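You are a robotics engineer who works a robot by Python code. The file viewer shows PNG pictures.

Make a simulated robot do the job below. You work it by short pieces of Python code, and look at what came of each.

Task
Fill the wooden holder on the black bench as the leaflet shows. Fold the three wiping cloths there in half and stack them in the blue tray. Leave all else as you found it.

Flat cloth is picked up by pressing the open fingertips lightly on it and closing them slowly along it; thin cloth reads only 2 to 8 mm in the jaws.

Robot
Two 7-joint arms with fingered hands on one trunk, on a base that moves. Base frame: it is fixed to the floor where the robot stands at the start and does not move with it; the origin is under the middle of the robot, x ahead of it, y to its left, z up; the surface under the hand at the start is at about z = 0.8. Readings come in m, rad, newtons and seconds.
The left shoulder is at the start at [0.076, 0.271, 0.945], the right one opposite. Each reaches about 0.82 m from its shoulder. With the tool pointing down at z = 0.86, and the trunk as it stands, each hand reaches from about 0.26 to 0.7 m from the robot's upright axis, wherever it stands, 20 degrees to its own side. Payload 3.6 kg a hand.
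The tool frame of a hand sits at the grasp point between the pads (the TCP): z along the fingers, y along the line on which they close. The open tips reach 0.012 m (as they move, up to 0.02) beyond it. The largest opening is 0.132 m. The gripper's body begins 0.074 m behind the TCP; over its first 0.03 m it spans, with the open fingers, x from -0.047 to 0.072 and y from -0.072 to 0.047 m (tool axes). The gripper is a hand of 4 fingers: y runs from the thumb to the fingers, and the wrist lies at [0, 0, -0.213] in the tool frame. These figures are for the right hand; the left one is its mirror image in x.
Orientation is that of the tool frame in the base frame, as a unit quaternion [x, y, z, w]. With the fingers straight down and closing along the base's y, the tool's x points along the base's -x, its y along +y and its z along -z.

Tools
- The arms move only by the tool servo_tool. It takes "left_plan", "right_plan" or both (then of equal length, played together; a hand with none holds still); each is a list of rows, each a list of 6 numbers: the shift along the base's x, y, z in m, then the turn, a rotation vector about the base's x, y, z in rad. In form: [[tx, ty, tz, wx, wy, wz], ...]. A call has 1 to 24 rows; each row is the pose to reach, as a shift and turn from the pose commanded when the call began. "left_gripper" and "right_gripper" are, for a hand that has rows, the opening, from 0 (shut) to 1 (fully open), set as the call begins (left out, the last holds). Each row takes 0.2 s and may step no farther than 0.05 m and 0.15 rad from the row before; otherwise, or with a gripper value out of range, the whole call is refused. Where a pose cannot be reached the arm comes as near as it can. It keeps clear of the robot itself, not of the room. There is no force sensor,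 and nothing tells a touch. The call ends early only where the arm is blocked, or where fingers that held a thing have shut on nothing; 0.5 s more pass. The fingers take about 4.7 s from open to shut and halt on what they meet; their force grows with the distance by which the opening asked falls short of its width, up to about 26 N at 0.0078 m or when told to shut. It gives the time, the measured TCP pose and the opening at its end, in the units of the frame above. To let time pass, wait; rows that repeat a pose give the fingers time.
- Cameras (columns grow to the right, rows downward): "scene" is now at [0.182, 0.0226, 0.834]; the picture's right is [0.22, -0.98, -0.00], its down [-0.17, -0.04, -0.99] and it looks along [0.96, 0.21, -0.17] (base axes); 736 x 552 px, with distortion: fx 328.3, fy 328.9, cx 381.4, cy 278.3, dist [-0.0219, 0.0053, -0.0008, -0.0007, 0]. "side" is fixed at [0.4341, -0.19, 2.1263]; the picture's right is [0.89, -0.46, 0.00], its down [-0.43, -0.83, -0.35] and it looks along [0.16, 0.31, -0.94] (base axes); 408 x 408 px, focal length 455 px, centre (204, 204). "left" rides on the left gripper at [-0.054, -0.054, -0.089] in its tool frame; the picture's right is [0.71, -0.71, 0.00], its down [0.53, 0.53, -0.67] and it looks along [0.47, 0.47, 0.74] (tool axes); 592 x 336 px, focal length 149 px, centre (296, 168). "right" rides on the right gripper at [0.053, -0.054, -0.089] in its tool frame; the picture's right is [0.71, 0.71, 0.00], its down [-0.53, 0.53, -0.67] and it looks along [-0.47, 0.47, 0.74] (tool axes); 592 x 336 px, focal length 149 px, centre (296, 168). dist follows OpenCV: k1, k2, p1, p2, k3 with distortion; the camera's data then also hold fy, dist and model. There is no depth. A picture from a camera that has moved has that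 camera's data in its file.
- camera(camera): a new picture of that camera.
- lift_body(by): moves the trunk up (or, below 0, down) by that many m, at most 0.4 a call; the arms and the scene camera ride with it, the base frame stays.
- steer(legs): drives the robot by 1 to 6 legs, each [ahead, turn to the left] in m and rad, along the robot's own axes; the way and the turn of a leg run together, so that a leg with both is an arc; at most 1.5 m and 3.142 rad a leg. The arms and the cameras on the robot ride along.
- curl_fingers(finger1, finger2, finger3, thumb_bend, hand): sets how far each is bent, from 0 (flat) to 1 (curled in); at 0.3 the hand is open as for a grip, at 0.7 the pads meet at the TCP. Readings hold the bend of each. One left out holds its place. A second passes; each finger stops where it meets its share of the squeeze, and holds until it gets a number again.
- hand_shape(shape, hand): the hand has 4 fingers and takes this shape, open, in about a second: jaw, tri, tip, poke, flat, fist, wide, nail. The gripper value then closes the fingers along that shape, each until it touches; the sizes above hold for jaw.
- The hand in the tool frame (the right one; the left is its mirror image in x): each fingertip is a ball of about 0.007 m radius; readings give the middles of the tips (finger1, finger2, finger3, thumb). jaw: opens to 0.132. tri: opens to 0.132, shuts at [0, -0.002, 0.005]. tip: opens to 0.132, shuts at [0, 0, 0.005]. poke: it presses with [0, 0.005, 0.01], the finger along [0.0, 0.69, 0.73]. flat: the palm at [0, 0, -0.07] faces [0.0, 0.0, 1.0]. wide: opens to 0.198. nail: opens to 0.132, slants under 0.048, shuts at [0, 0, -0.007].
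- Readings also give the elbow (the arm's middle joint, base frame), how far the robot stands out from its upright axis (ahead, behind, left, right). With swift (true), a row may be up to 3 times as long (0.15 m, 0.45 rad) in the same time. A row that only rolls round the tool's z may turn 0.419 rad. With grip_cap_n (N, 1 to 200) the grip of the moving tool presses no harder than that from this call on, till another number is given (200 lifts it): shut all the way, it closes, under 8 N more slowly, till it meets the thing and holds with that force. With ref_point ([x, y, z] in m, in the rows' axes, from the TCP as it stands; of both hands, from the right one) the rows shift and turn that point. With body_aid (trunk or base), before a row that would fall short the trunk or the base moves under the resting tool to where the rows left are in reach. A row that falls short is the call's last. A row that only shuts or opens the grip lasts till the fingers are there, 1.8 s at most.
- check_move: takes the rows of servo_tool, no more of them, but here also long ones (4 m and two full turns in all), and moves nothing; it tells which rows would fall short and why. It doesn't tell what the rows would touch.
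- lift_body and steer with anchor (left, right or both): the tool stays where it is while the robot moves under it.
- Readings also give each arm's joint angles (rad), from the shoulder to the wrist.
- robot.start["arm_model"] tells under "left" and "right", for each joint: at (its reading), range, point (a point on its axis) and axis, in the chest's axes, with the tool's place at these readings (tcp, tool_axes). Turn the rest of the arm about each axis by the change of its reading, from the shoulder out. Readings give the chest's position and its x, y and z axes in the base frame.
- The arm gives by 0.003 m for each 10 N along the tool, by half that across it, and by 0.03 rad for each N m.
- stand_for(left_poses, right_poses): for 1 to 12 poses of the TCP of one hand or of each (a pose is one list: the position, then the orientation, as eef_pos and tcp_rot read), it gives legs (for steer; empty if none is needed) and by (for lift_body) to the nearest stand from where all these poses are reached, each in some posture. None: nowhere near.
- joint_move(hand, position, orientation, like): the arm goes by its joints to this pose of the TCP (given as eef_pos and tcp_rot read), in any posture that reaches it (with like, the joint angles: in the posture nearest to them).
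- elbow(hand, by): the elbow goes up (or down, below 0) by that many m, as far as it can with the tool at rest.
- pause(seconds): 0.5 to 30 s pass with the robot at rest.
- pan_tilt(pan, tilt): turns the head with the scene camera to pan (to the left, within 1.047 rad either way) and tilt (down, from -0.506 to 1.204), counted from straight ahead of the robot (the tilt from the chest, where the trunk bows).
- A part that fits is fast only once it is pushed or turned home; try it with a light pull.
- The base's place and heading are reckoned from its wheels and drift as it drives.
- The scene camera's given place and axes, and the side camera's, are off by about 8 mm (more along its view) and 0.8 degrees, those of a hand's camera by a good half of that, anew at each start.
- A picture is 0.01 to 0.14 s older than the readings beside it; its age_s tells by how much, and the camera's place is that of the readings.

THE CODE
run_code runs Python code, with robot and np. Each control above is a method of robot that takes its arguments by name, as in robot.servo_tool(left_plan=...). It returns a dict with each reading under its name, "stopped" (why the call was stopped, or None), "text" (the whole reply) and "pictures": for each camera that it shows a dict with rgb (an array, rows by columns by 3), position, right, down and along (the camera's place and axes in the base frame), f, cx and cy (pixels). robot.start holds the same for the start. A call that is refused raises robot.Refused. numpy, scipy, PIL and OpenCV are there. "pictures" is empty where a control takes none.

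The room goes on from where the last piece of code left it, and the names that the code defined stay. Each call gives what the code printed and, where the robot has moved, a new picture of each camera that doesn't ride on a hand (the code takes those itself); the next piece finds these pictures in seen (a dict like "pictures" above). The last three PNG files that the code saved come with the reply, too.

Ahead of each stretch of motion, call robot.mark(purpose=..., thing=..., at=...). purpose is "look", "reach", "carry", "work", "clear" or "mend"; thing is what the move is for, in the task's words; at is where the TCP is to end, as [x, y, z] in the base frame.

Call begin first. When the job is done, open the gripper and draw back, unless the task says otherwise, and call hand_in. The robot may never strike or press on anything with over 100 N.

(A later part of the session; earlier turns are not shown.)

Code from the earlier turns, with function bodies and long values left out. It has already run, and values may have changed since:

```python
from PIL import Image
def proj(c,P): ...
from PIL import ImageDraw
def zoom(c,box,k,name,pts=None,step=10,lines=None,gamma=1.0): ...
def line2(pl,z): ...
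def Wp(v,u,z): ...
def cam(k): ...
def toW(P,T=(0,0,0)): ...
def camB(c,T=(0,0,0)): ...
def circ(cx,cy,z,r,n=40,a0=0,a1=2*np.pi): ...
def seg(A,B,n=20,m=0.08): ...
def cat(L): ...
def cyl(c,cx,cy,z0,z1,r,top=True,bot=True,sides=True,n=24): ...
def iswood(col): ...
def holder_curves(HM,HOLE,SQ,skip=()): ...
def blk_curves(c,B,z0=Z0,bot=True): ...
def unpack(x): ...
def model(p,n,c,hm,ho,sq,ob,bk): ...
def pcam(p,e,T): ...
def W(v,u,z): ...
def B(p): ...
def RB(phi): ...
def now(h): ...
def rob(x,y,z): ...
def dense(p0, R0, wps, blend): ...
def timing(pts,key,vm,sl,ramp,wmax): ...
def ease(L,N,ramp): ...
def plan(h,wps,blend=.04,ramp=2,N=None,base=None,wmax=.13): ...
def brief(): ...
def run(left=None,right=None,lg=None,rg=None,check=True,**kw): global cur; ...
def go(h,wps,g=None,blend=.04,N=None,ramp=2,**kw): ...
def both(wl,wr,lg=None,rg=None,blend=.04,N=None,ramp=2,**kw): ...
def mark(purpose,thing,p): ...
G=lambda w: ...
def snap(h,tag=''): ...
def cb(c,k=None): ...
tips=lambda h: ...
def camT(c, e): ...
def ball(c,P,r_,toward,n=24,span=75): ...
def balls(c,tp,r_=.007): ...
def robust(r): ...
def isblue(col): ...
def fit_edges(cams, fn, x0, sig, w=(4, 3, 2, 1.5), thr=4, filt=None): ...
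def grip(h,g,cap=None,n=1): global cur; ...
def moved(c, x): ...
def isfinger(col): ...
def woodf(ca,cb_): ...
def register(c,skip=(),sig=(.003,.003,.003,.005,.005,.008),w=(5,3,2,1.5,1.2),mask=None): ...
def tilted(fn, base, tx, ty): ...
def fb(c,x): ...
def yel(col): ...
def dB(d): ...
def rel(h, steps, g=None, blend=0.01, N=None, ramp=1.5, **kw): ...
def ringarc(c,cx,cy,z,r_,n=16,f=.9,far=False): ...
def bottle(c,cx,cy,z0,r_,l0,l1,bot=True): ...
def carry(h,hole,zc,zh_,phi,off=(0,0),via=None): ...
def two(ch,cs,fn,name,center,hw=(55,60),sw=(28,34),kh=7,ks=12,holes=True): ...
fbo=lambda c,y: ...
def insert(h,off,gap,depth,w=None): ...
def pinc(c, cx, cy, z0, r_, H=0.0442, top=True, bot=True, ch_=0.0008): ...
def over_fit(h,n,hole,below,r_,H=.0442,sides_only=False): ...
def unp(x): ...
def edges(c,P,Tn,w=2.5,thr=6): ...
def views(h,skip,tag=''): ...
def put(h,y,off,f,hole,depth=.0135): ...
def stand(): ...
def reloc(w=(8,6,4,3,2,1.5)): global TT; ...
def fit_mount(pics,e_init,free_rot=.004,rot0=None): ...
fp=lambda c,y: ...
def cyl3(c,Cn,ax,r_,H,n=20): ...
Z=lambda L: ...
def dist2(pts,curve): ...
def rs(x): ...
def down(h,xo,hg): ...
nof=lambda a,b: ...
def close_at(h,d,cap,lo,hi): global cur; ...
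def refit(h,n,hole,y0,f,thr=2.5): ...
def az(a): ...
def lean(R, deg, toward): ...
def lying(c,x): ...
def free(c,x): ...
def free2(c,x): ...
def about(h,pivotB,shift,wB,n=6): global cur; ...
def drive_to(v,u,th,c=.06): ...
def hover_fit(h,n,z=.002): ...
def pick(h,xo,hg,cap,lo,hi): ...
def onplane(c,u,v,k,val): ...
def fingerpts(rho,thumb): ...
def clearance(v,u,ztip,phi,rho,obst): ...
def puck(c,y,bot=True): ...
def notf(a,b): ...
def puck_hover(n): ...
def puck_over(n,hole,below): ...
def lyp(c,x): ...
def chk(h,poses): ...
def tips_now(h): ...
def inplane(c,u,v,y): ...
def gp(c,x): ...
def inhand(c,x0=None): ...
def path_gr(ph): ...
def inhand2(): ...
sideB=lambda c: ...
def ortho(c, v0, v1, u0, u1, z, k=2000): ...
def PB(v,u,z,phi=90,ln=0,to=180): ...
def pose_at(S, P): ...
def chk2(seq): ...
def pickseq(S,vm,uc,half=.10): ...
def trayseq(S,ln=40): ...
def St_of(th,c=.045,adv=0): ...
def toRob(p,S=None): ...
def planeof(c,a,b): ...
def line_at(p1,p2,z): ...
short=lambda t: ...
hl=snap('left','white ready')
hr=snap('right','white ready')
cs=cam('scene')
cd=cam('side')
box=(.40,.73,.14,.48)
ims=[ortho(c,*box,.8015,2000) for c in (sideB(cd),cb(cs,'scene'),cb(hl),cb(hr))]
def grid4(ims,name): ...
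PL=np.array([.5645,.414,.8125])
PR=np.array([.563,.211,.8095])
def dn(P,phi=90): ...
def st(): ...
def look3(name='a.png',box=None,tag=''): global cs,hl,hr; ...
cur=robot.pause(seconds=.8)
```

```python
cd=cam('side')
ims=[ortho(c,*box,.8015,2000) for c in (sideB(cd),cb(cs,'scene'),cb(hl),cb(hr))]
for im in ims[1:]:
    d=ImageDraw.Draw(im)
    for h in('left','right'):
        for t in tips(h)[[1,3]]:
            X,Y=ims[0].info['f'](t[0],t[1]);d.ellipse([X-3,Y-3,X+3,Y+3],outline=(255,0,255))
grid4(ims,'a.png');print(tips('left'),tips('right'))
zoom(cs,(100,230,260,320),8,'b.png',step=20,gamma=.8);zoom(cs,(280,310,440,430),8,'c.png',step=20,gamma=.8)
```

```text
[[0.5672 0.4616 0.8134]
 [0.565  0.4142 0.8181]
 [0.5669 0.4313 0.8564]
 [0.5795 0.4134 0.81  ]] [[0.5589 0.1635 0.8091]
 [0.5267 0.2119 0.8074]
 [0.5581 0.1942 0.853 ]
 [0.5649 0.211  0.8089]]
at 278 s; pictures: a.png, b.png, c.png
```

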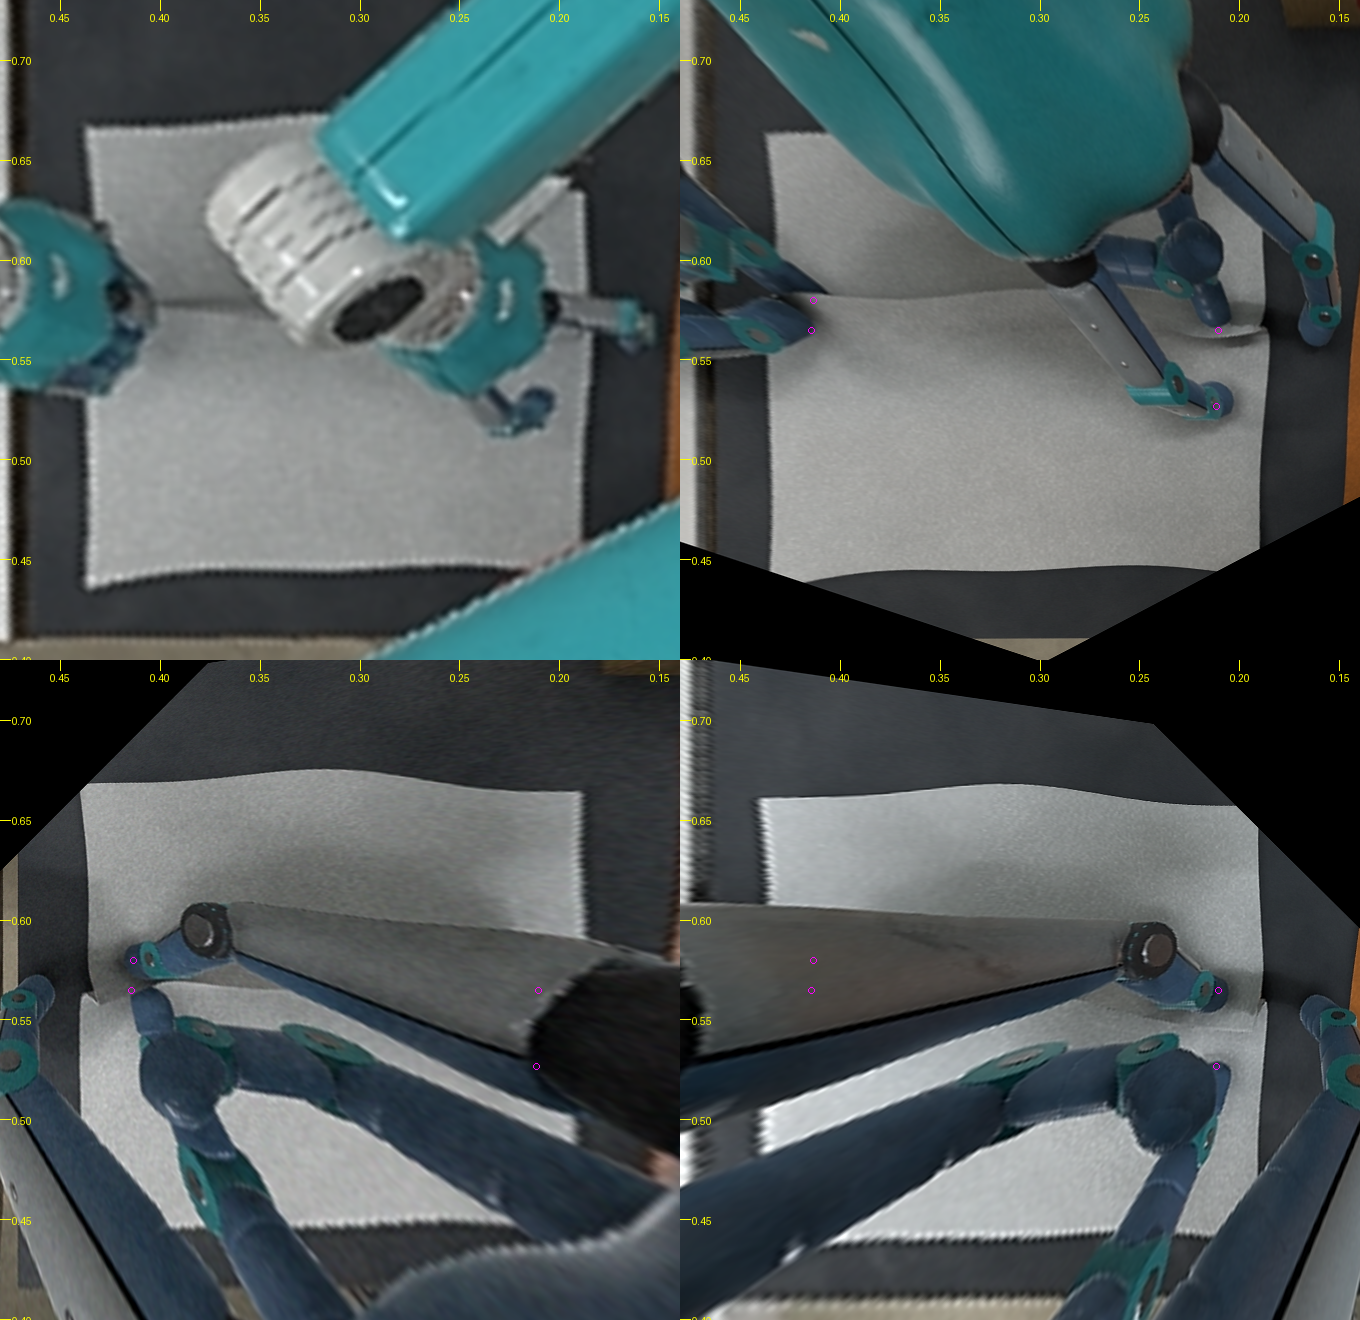

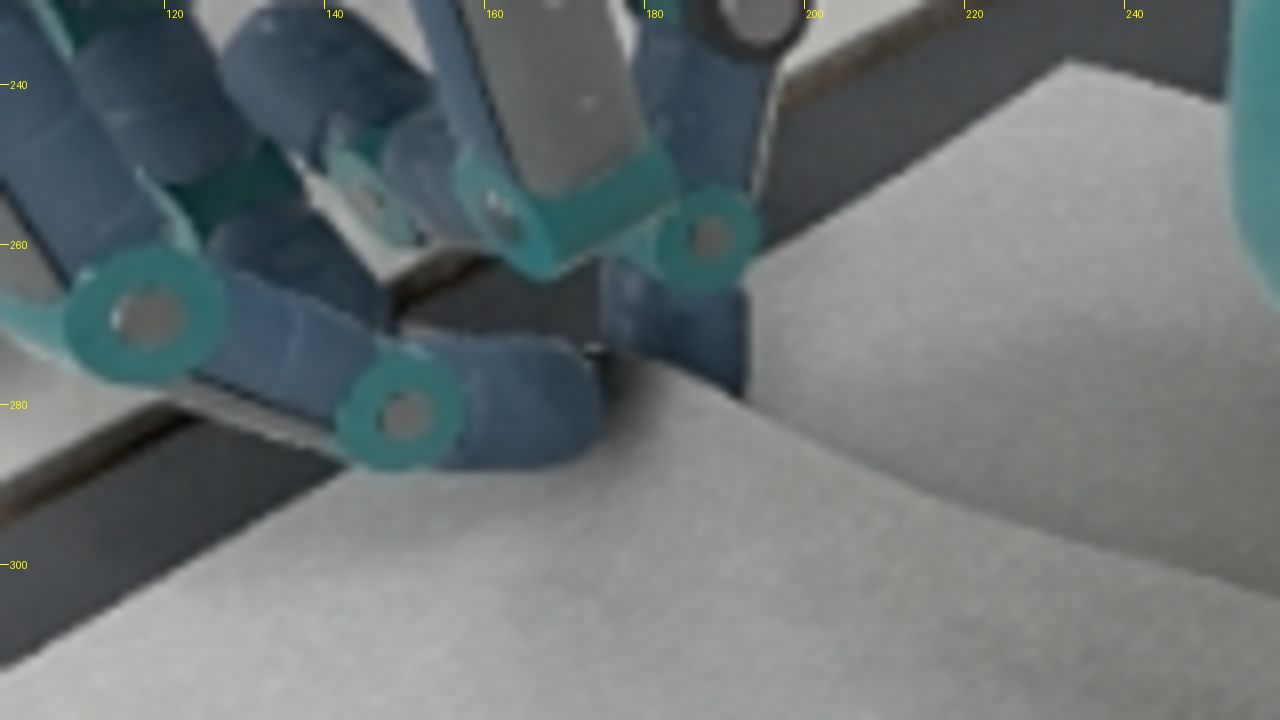

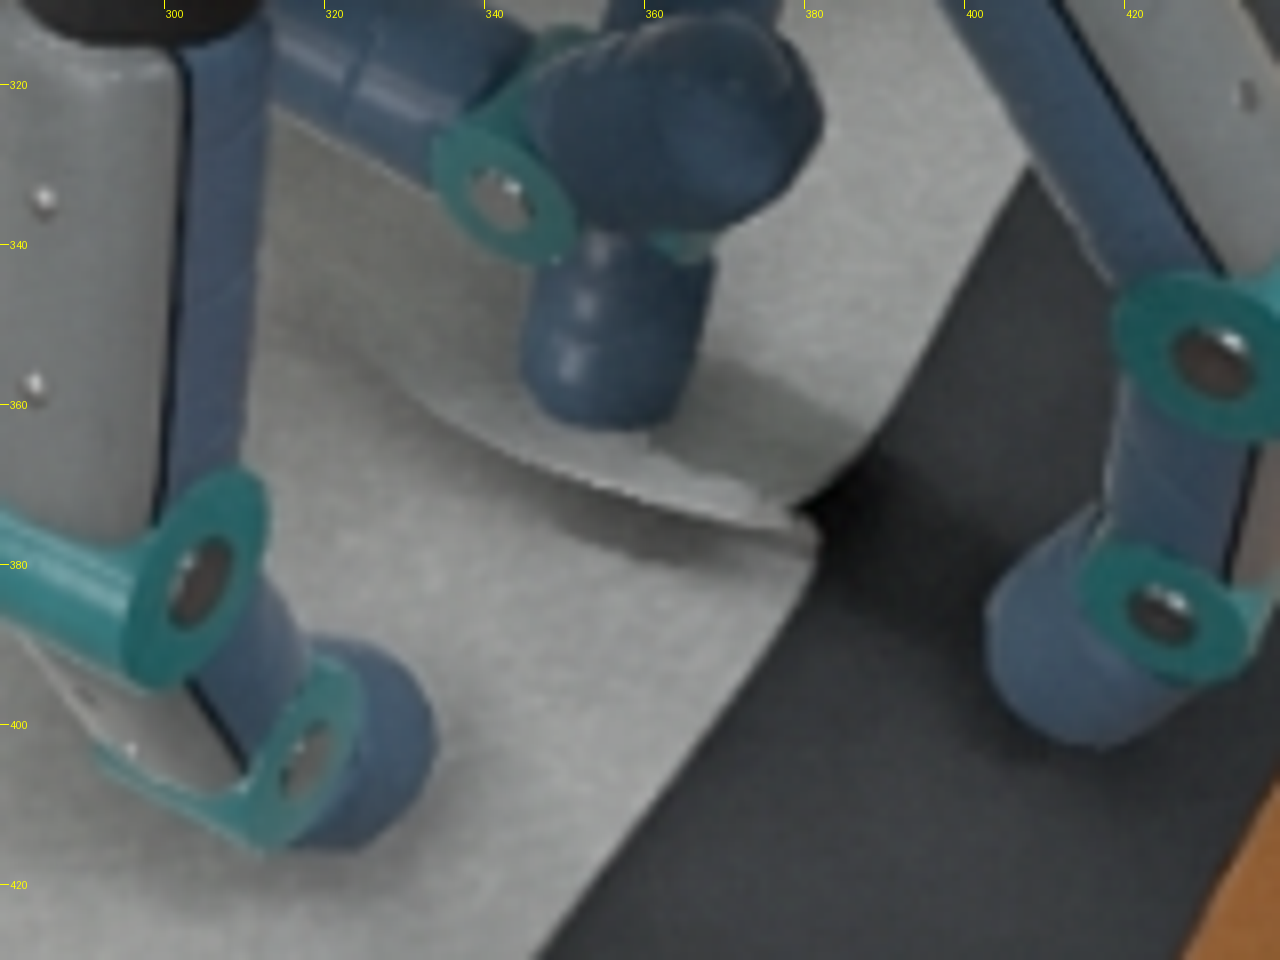

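```python
def nudge(l=None,r=None,n=2,**kw):
    # shift from the commanded pose, bench axes
    global cur
    a={}
    for h,d in(('left',l),('right',r)):
        if d is not None: a[h+'_plan']=[[*map(float,dB(d)*(i+1)/n),0,0,0] for i in range(n)]
    cur=robot.servo_tool(**a,**kw)
mark('mend','white wiping cloth',W(*PL))
nudge([.002,0,.007],[0,0,.0025]);st()
cur=robot.curl_fingers(finger2=.45,hand='left');st()
look3(tag='white eased')
```

```text
left [0.5657 0.4141 0.8196] [0.45, 0.73, 1.0, 0.7] [[-0.0481, 0.0005, 0.0051], [-0.0007, 0.0026, 0.0004], [-0.0179, 0.0, -0.0379], [-0.0002, -0.0105, 0.0073]]
right [0.5586 0.2116 0.8151] [0.45, 0.56, 1.0, 0.7] [[0.0481, -0.0009, 0.0057], [-0.0003, 0.0278, 0.0073], [0.0172, 0.0005, -0.0381], [0.0007, -0.0072, 0.006]]
t 279.3 None
left [0.5663 0.4142 0.8195] [0.45, 0.53, 1.0, 0.7] [[-0.0481, 0.0005, 0.0051], [0.0005, 0.0335, 0.0063], [-0.0179, 0.0, -0.0379], [0.0009, -0.0071, 0.0052]]
right [0.5612 0.2126 0.8139] [0.45, 0.7, 1.0, 0.7] [[0.0481, -0.0009, 0.0057], [0.0, 0.0078, 0.0048], [0.0172, 0.0005, -0.0381], [0.0003, -0.0079, 0.0061]]
t 280.9 None
at 281 s; pictures: scene, side, b.png, a.png
```

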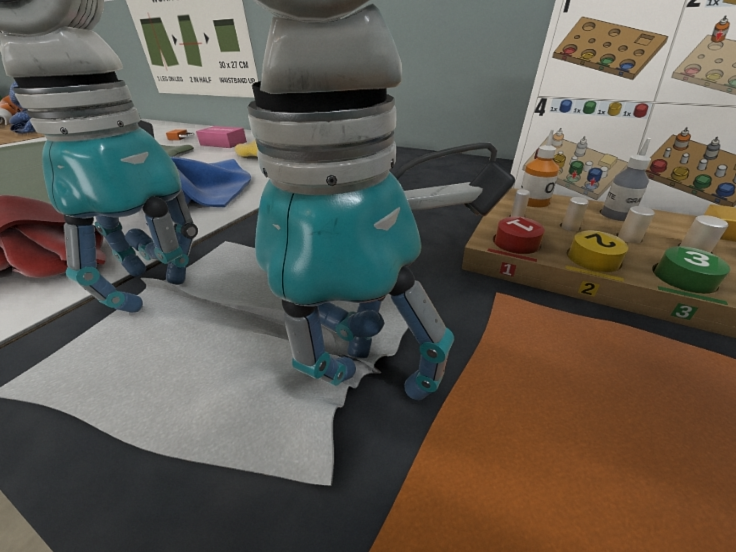

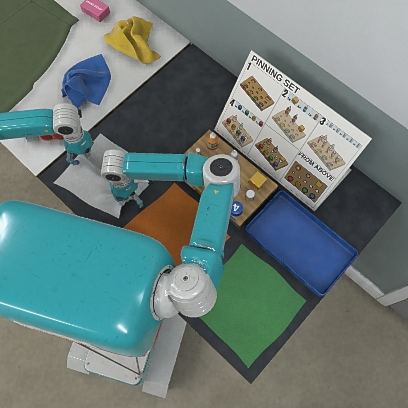

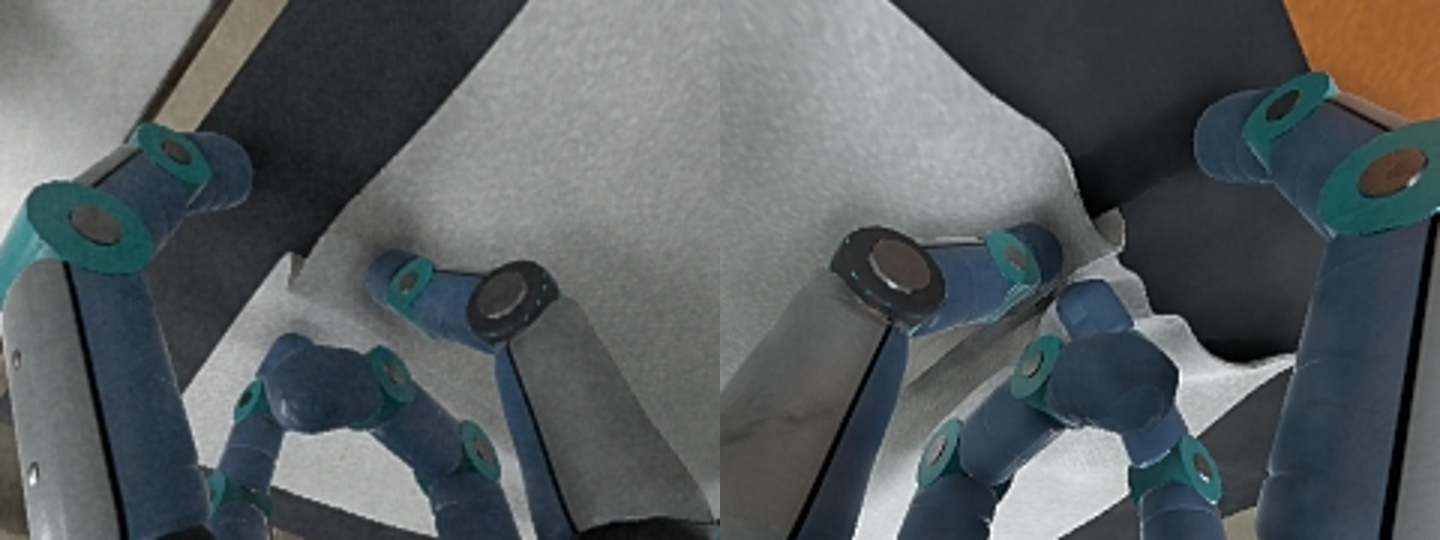

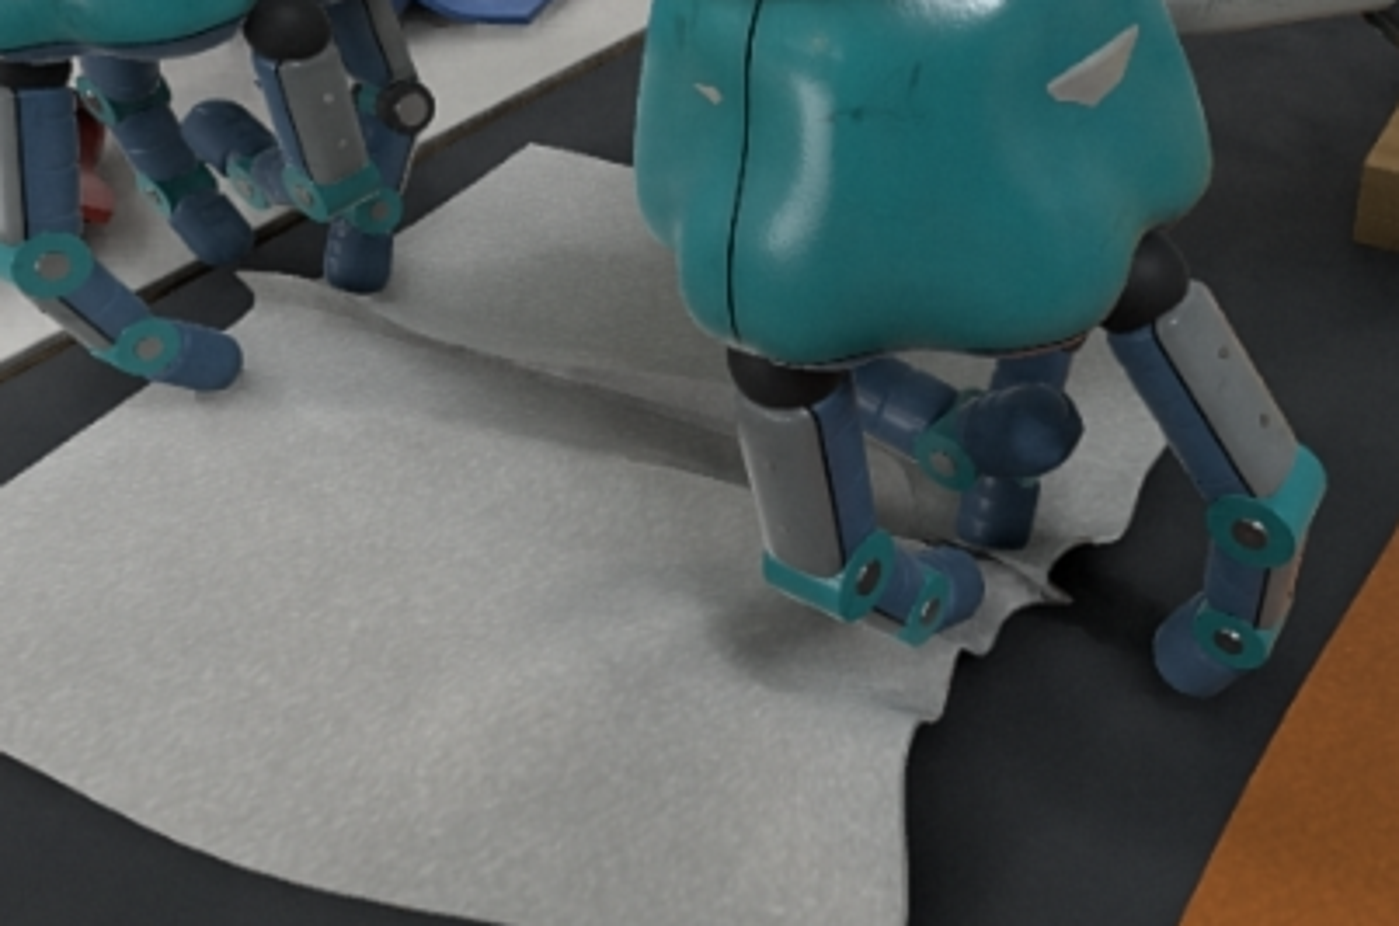

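```python
def maps(box,name='a.png',z=.8015,k=2000):
    global cd
    cd=cam('side')
    ims=[ortho(c,*box,z,k) for c in (sideB(cd),cb(cs,'scene'),cb(hl),cb(hr))]
    for im in ims:
        d=ImageDraw.Draw(im)
        for h in('left','right'):
            for t in tips(h)[[1,3]]:
                X,Y=ims[0].info['f'](t[0],t[1]);d.ellipse([X-3,Y-3,X+3,Y+3],outline=(255,0,255))
    grid4(ims,name);print(tips('left')[[1,3]],tips('right')[[1,3]])
maps(box)
zoom(cs,(280,310,440,430),8,'c.png',step=20,gamma=.8)
```

```text
[[0.5328 0.4137 0.8132]
 [0.5734 0.4134 0.8143]] [[0.5534 0.2126 0.8091]
 [0.5691 0.2124 0.8078]]
at 281 s; pictures: a.png, c.png
```

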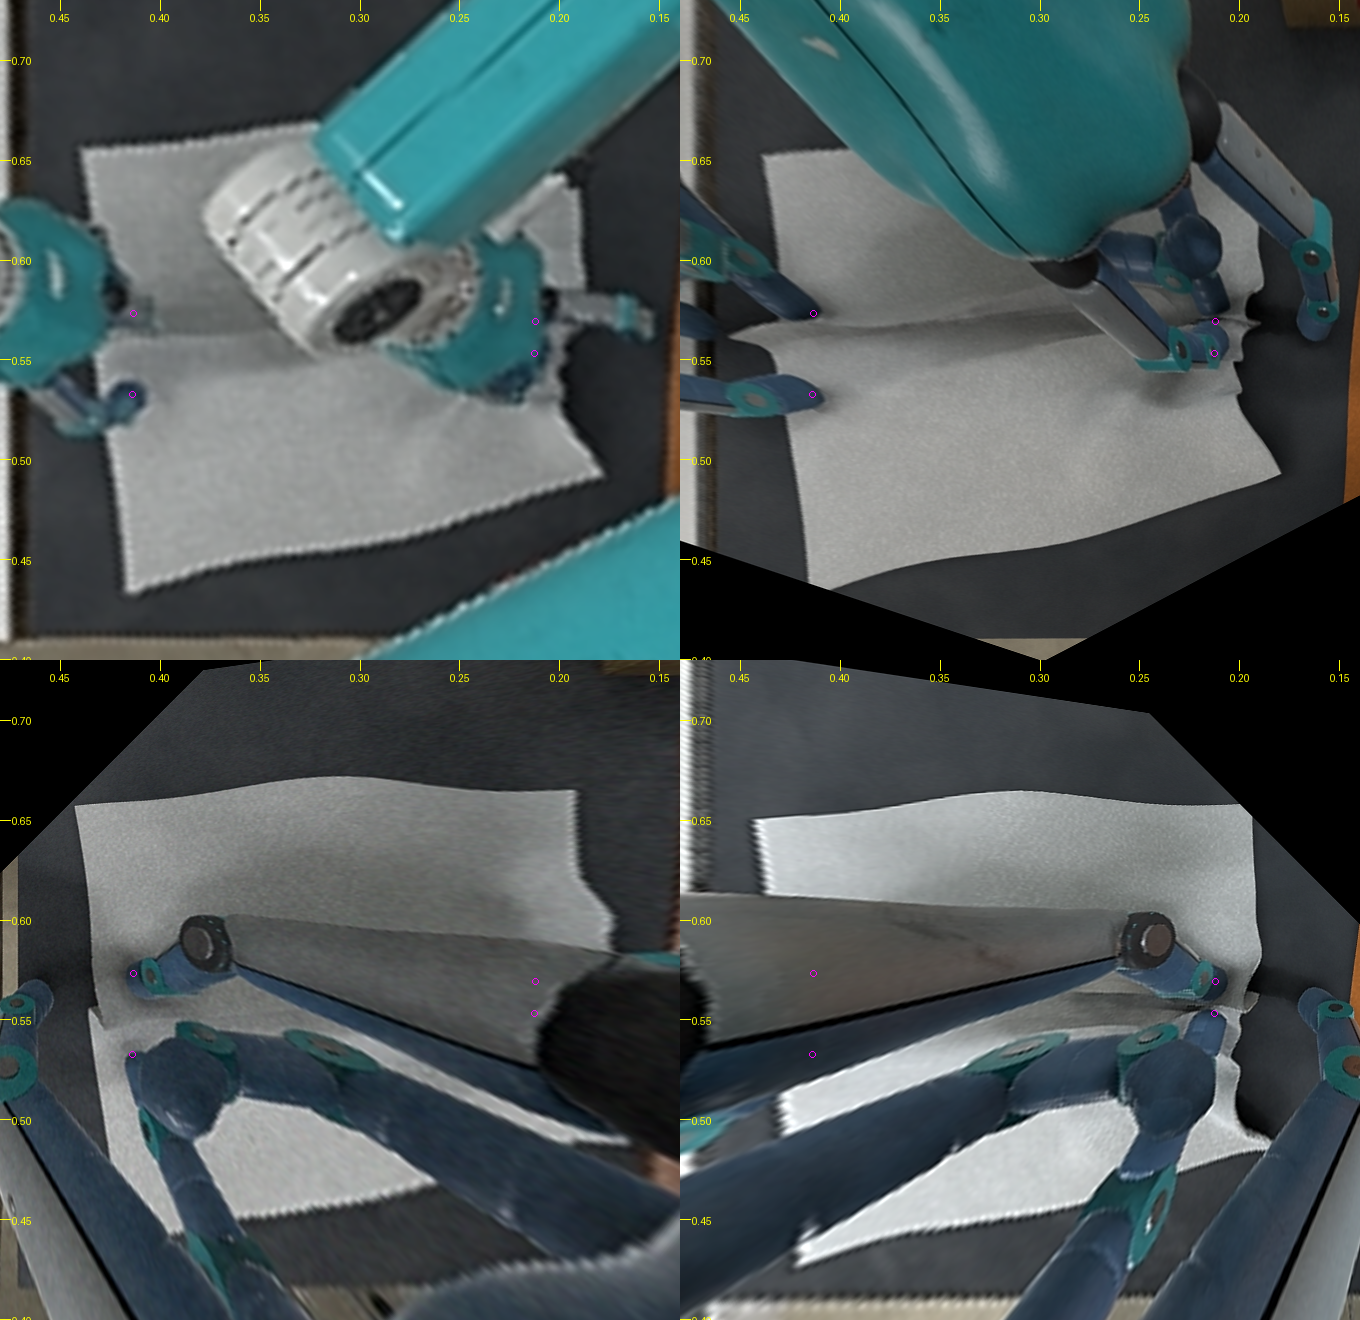

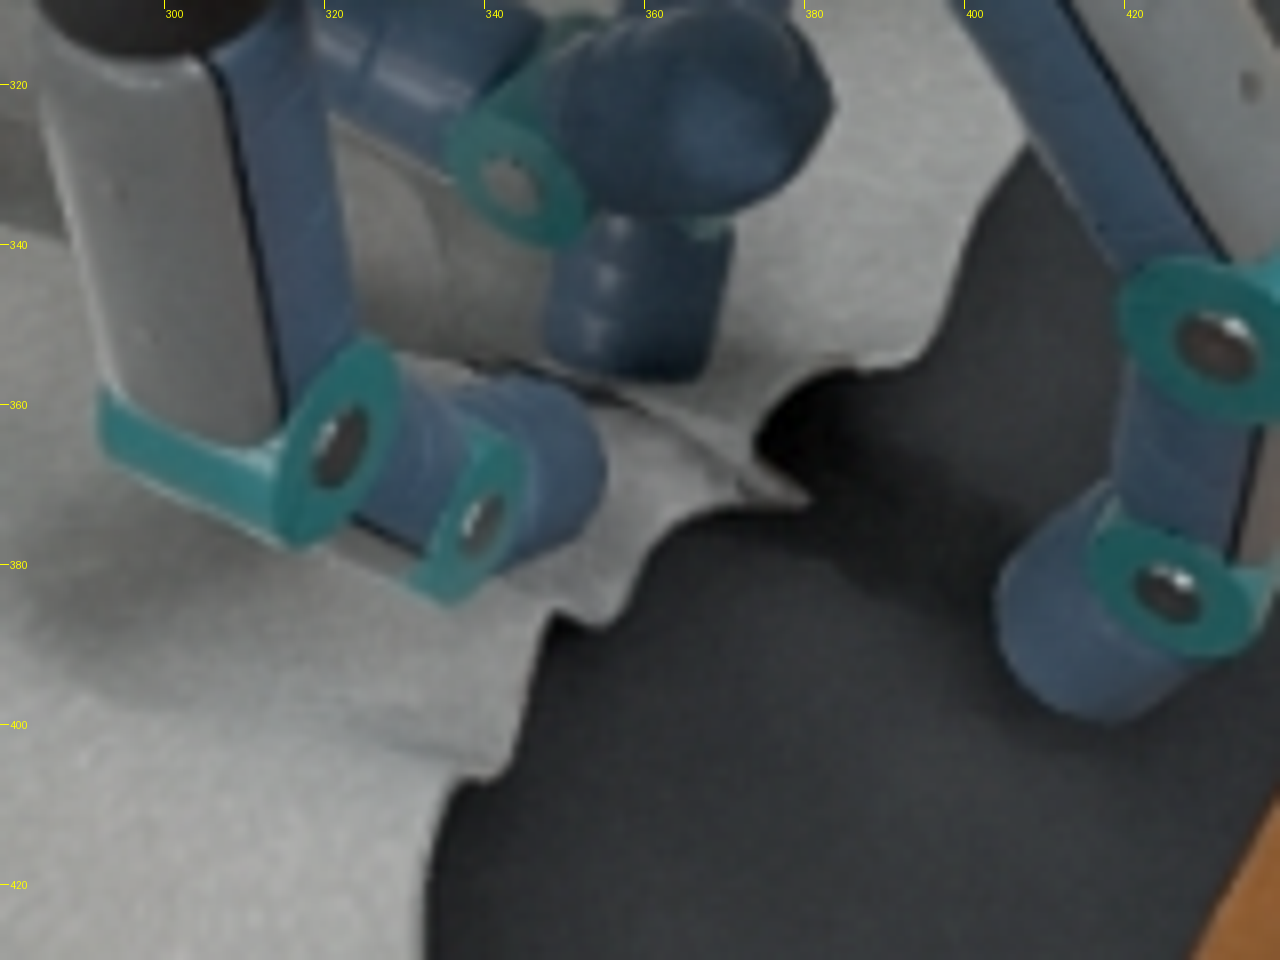

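```python
mark('work','white wiping cloth',W(*PL))
cur=robot.servo_tool(left_plan=[[0]*6,[0]*6,[0,0,-.0013,0,0,0],[0,0,-.0026,0,0,0]]);st()
cur=robot.curl_fingers(finger2=.74,hand='left');st()
cur=robot.pause(seconds=1.0);st()
look3(tag='white left closed',name='c.png');maps(box)
```

```text
left [0.5658 0.4146 0.817 ] [0.45, 0.45, 1.0, 0.7] [[-0.0481, 0.0005, 0.0051], [-0.001, 0.049, 0.0052], [-0.0179, 0.0, -0.0379], [0.0009, -0.0071, 0.0052]]
right [0.5612 0.2126 0.8139] [0.45, 0.7, 1.0, 0.7] [[0.0481, -0.0009, 0.0057], [0.0004, 0.0074, 0.0041], [0.0172, 0.0005, -0.0381], [0.0003, -0.0079, 0.0061]]
t 282.0 None
left [0.5639 0.4141 0.8199] [0.45, 0.48, 1.0, 0.7] [[-0.0481, 0.0005, 0.0051], [0.0003, 0.0408, 0.0094], [-0.0179, 0.0, -0.0379], [0.0009, -0.0071, 0.0052]]
right [0.5609 0.2124 0.8139] [0.45, 0.7, 1.0, 0.7] [[0.0481, -0.0009, 0.0057], [0.0004, 0.0074, 0.0041], [0.0172, 0.0005, -0.0381], [-0.0002, -0.0094, 0.0055]]
t 283.3 None
left [0.5638 0.414  0.8202] [0.45, 0.5, 1.0, 0.7] [[-0.0481, 0.0005, 0.0051], [0.0002, 0.037, 0.0082], [-0.0179, 0.0, -0.0379], [0.0009, -0.0071, 0.0052]]
right [0.5609 0.2124 0.8139] [0.45, 0.7, 1.0, 0.7] [[0.0481, -0.0009, 0.0057], [0.0004, 0.0074, 0.0041], [0.0172, 0.0005, -0.0381], [-0.0002, -0.0094, 0.0055]]
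t 284.3 None
[[0.5267 0.4138 0.8125]
 [0.5709 0.4131 0.8149]] [[0.5535 0.212  0.8098]
 [0.5703 0.2126 0.8084]]
at 284 s; pictures: scene, side, b.png, c.png, a.png
```

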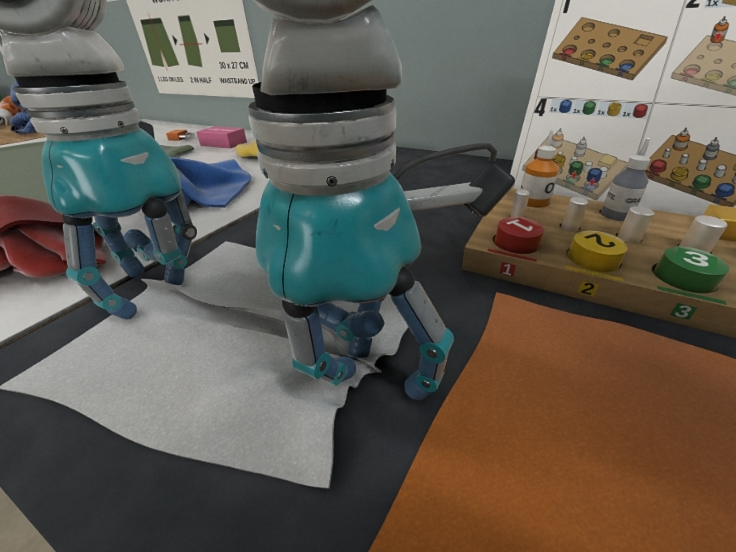

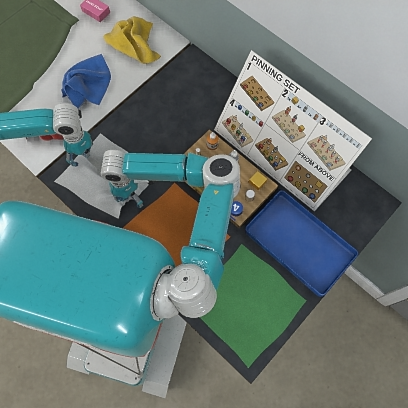

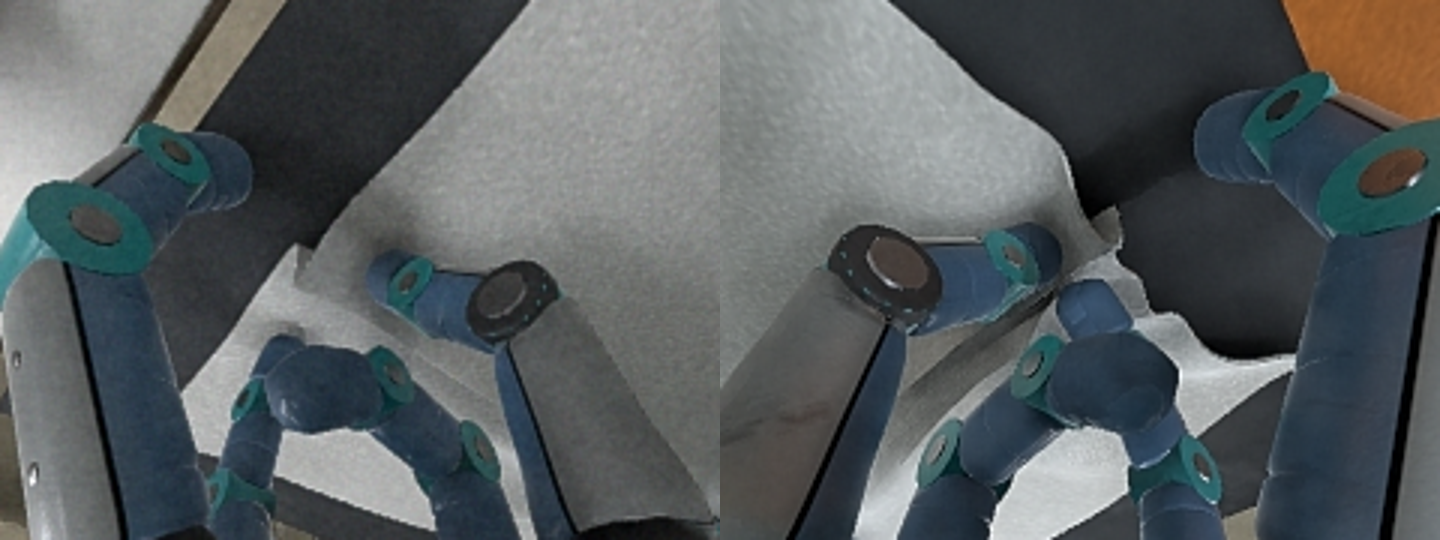

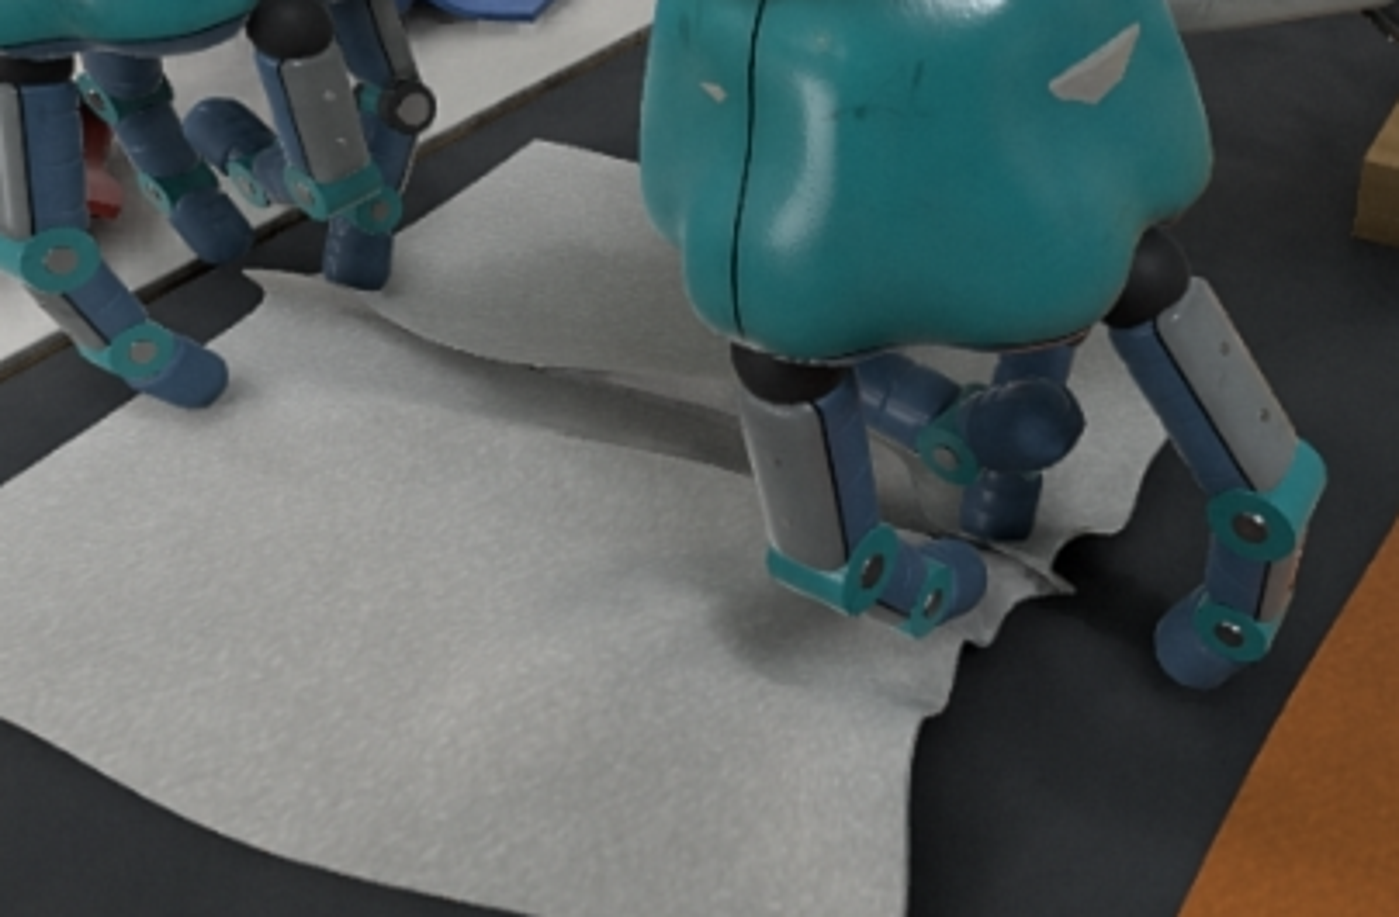

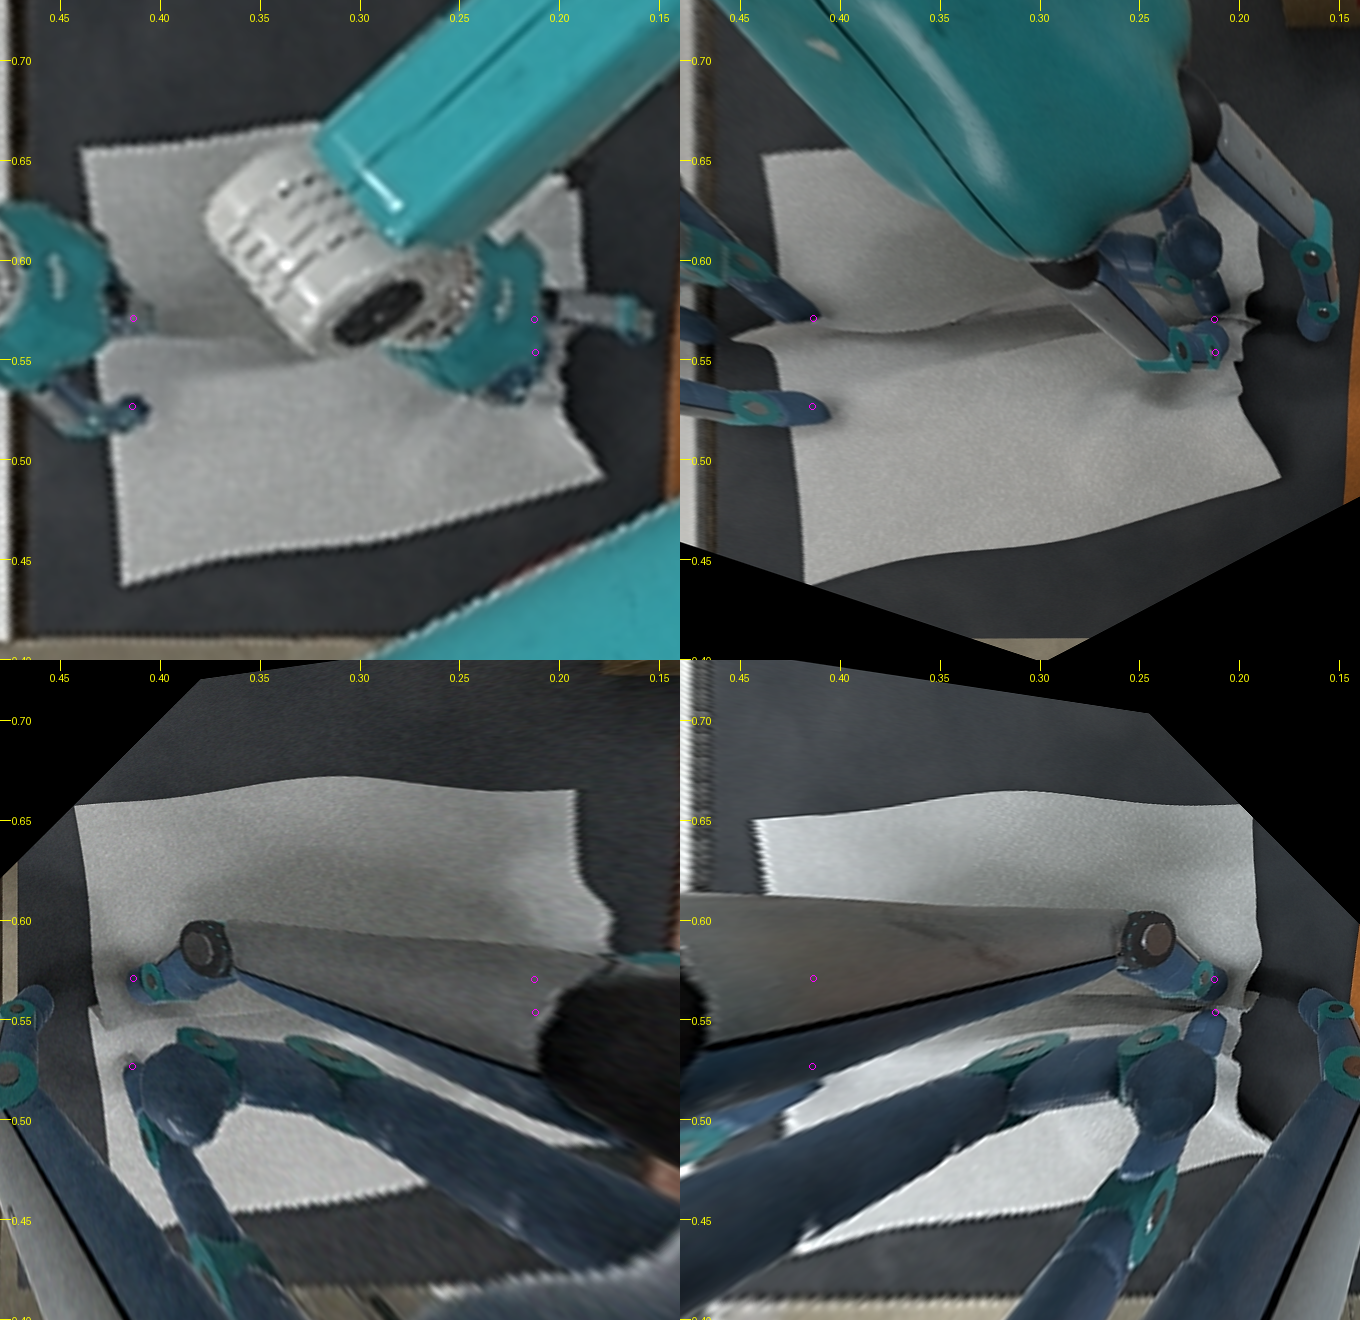

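```python
cur=robot.servo_tool(left_plan=[[0,0,.0002*(i+1),0,0,0] for i in range(4)]+[[0,0,.0008,0,0,0]]*3);st()
look3(tag='white left closed',name='c.png');maps(box)
```

```text
left [0.566  0.414  0.8186] [0.45, 0.69, 1.0, 0.7] [[-0.0481, 0.0005, 0.0051], [-0.0002, 0.0087, 0.005], [-0.0179, 0.0, -0.0379], [-0.0009, -0.0069, 0.0059]]
right [0.5611 0.2126 0.8139] [0.45, 0.7, 1.0, 0.7] [[0.0481, -0.0009, 0.0057], [0.0004, 0.0074, 0.0041], [0.0172, 0.0005, -0.0381], [-0.0002, -0.0094, 0.0055]]
t 286.2 None
[[0.5573 0.4142 0.8136]
 [0.5729 0.4149 0.8127]] [[0.5537 0.2122 0.8098]
 [0.5705 0.2128 0.8084]]
at 286 s; pictures: scene, side, b.png, c.png, a.png
```

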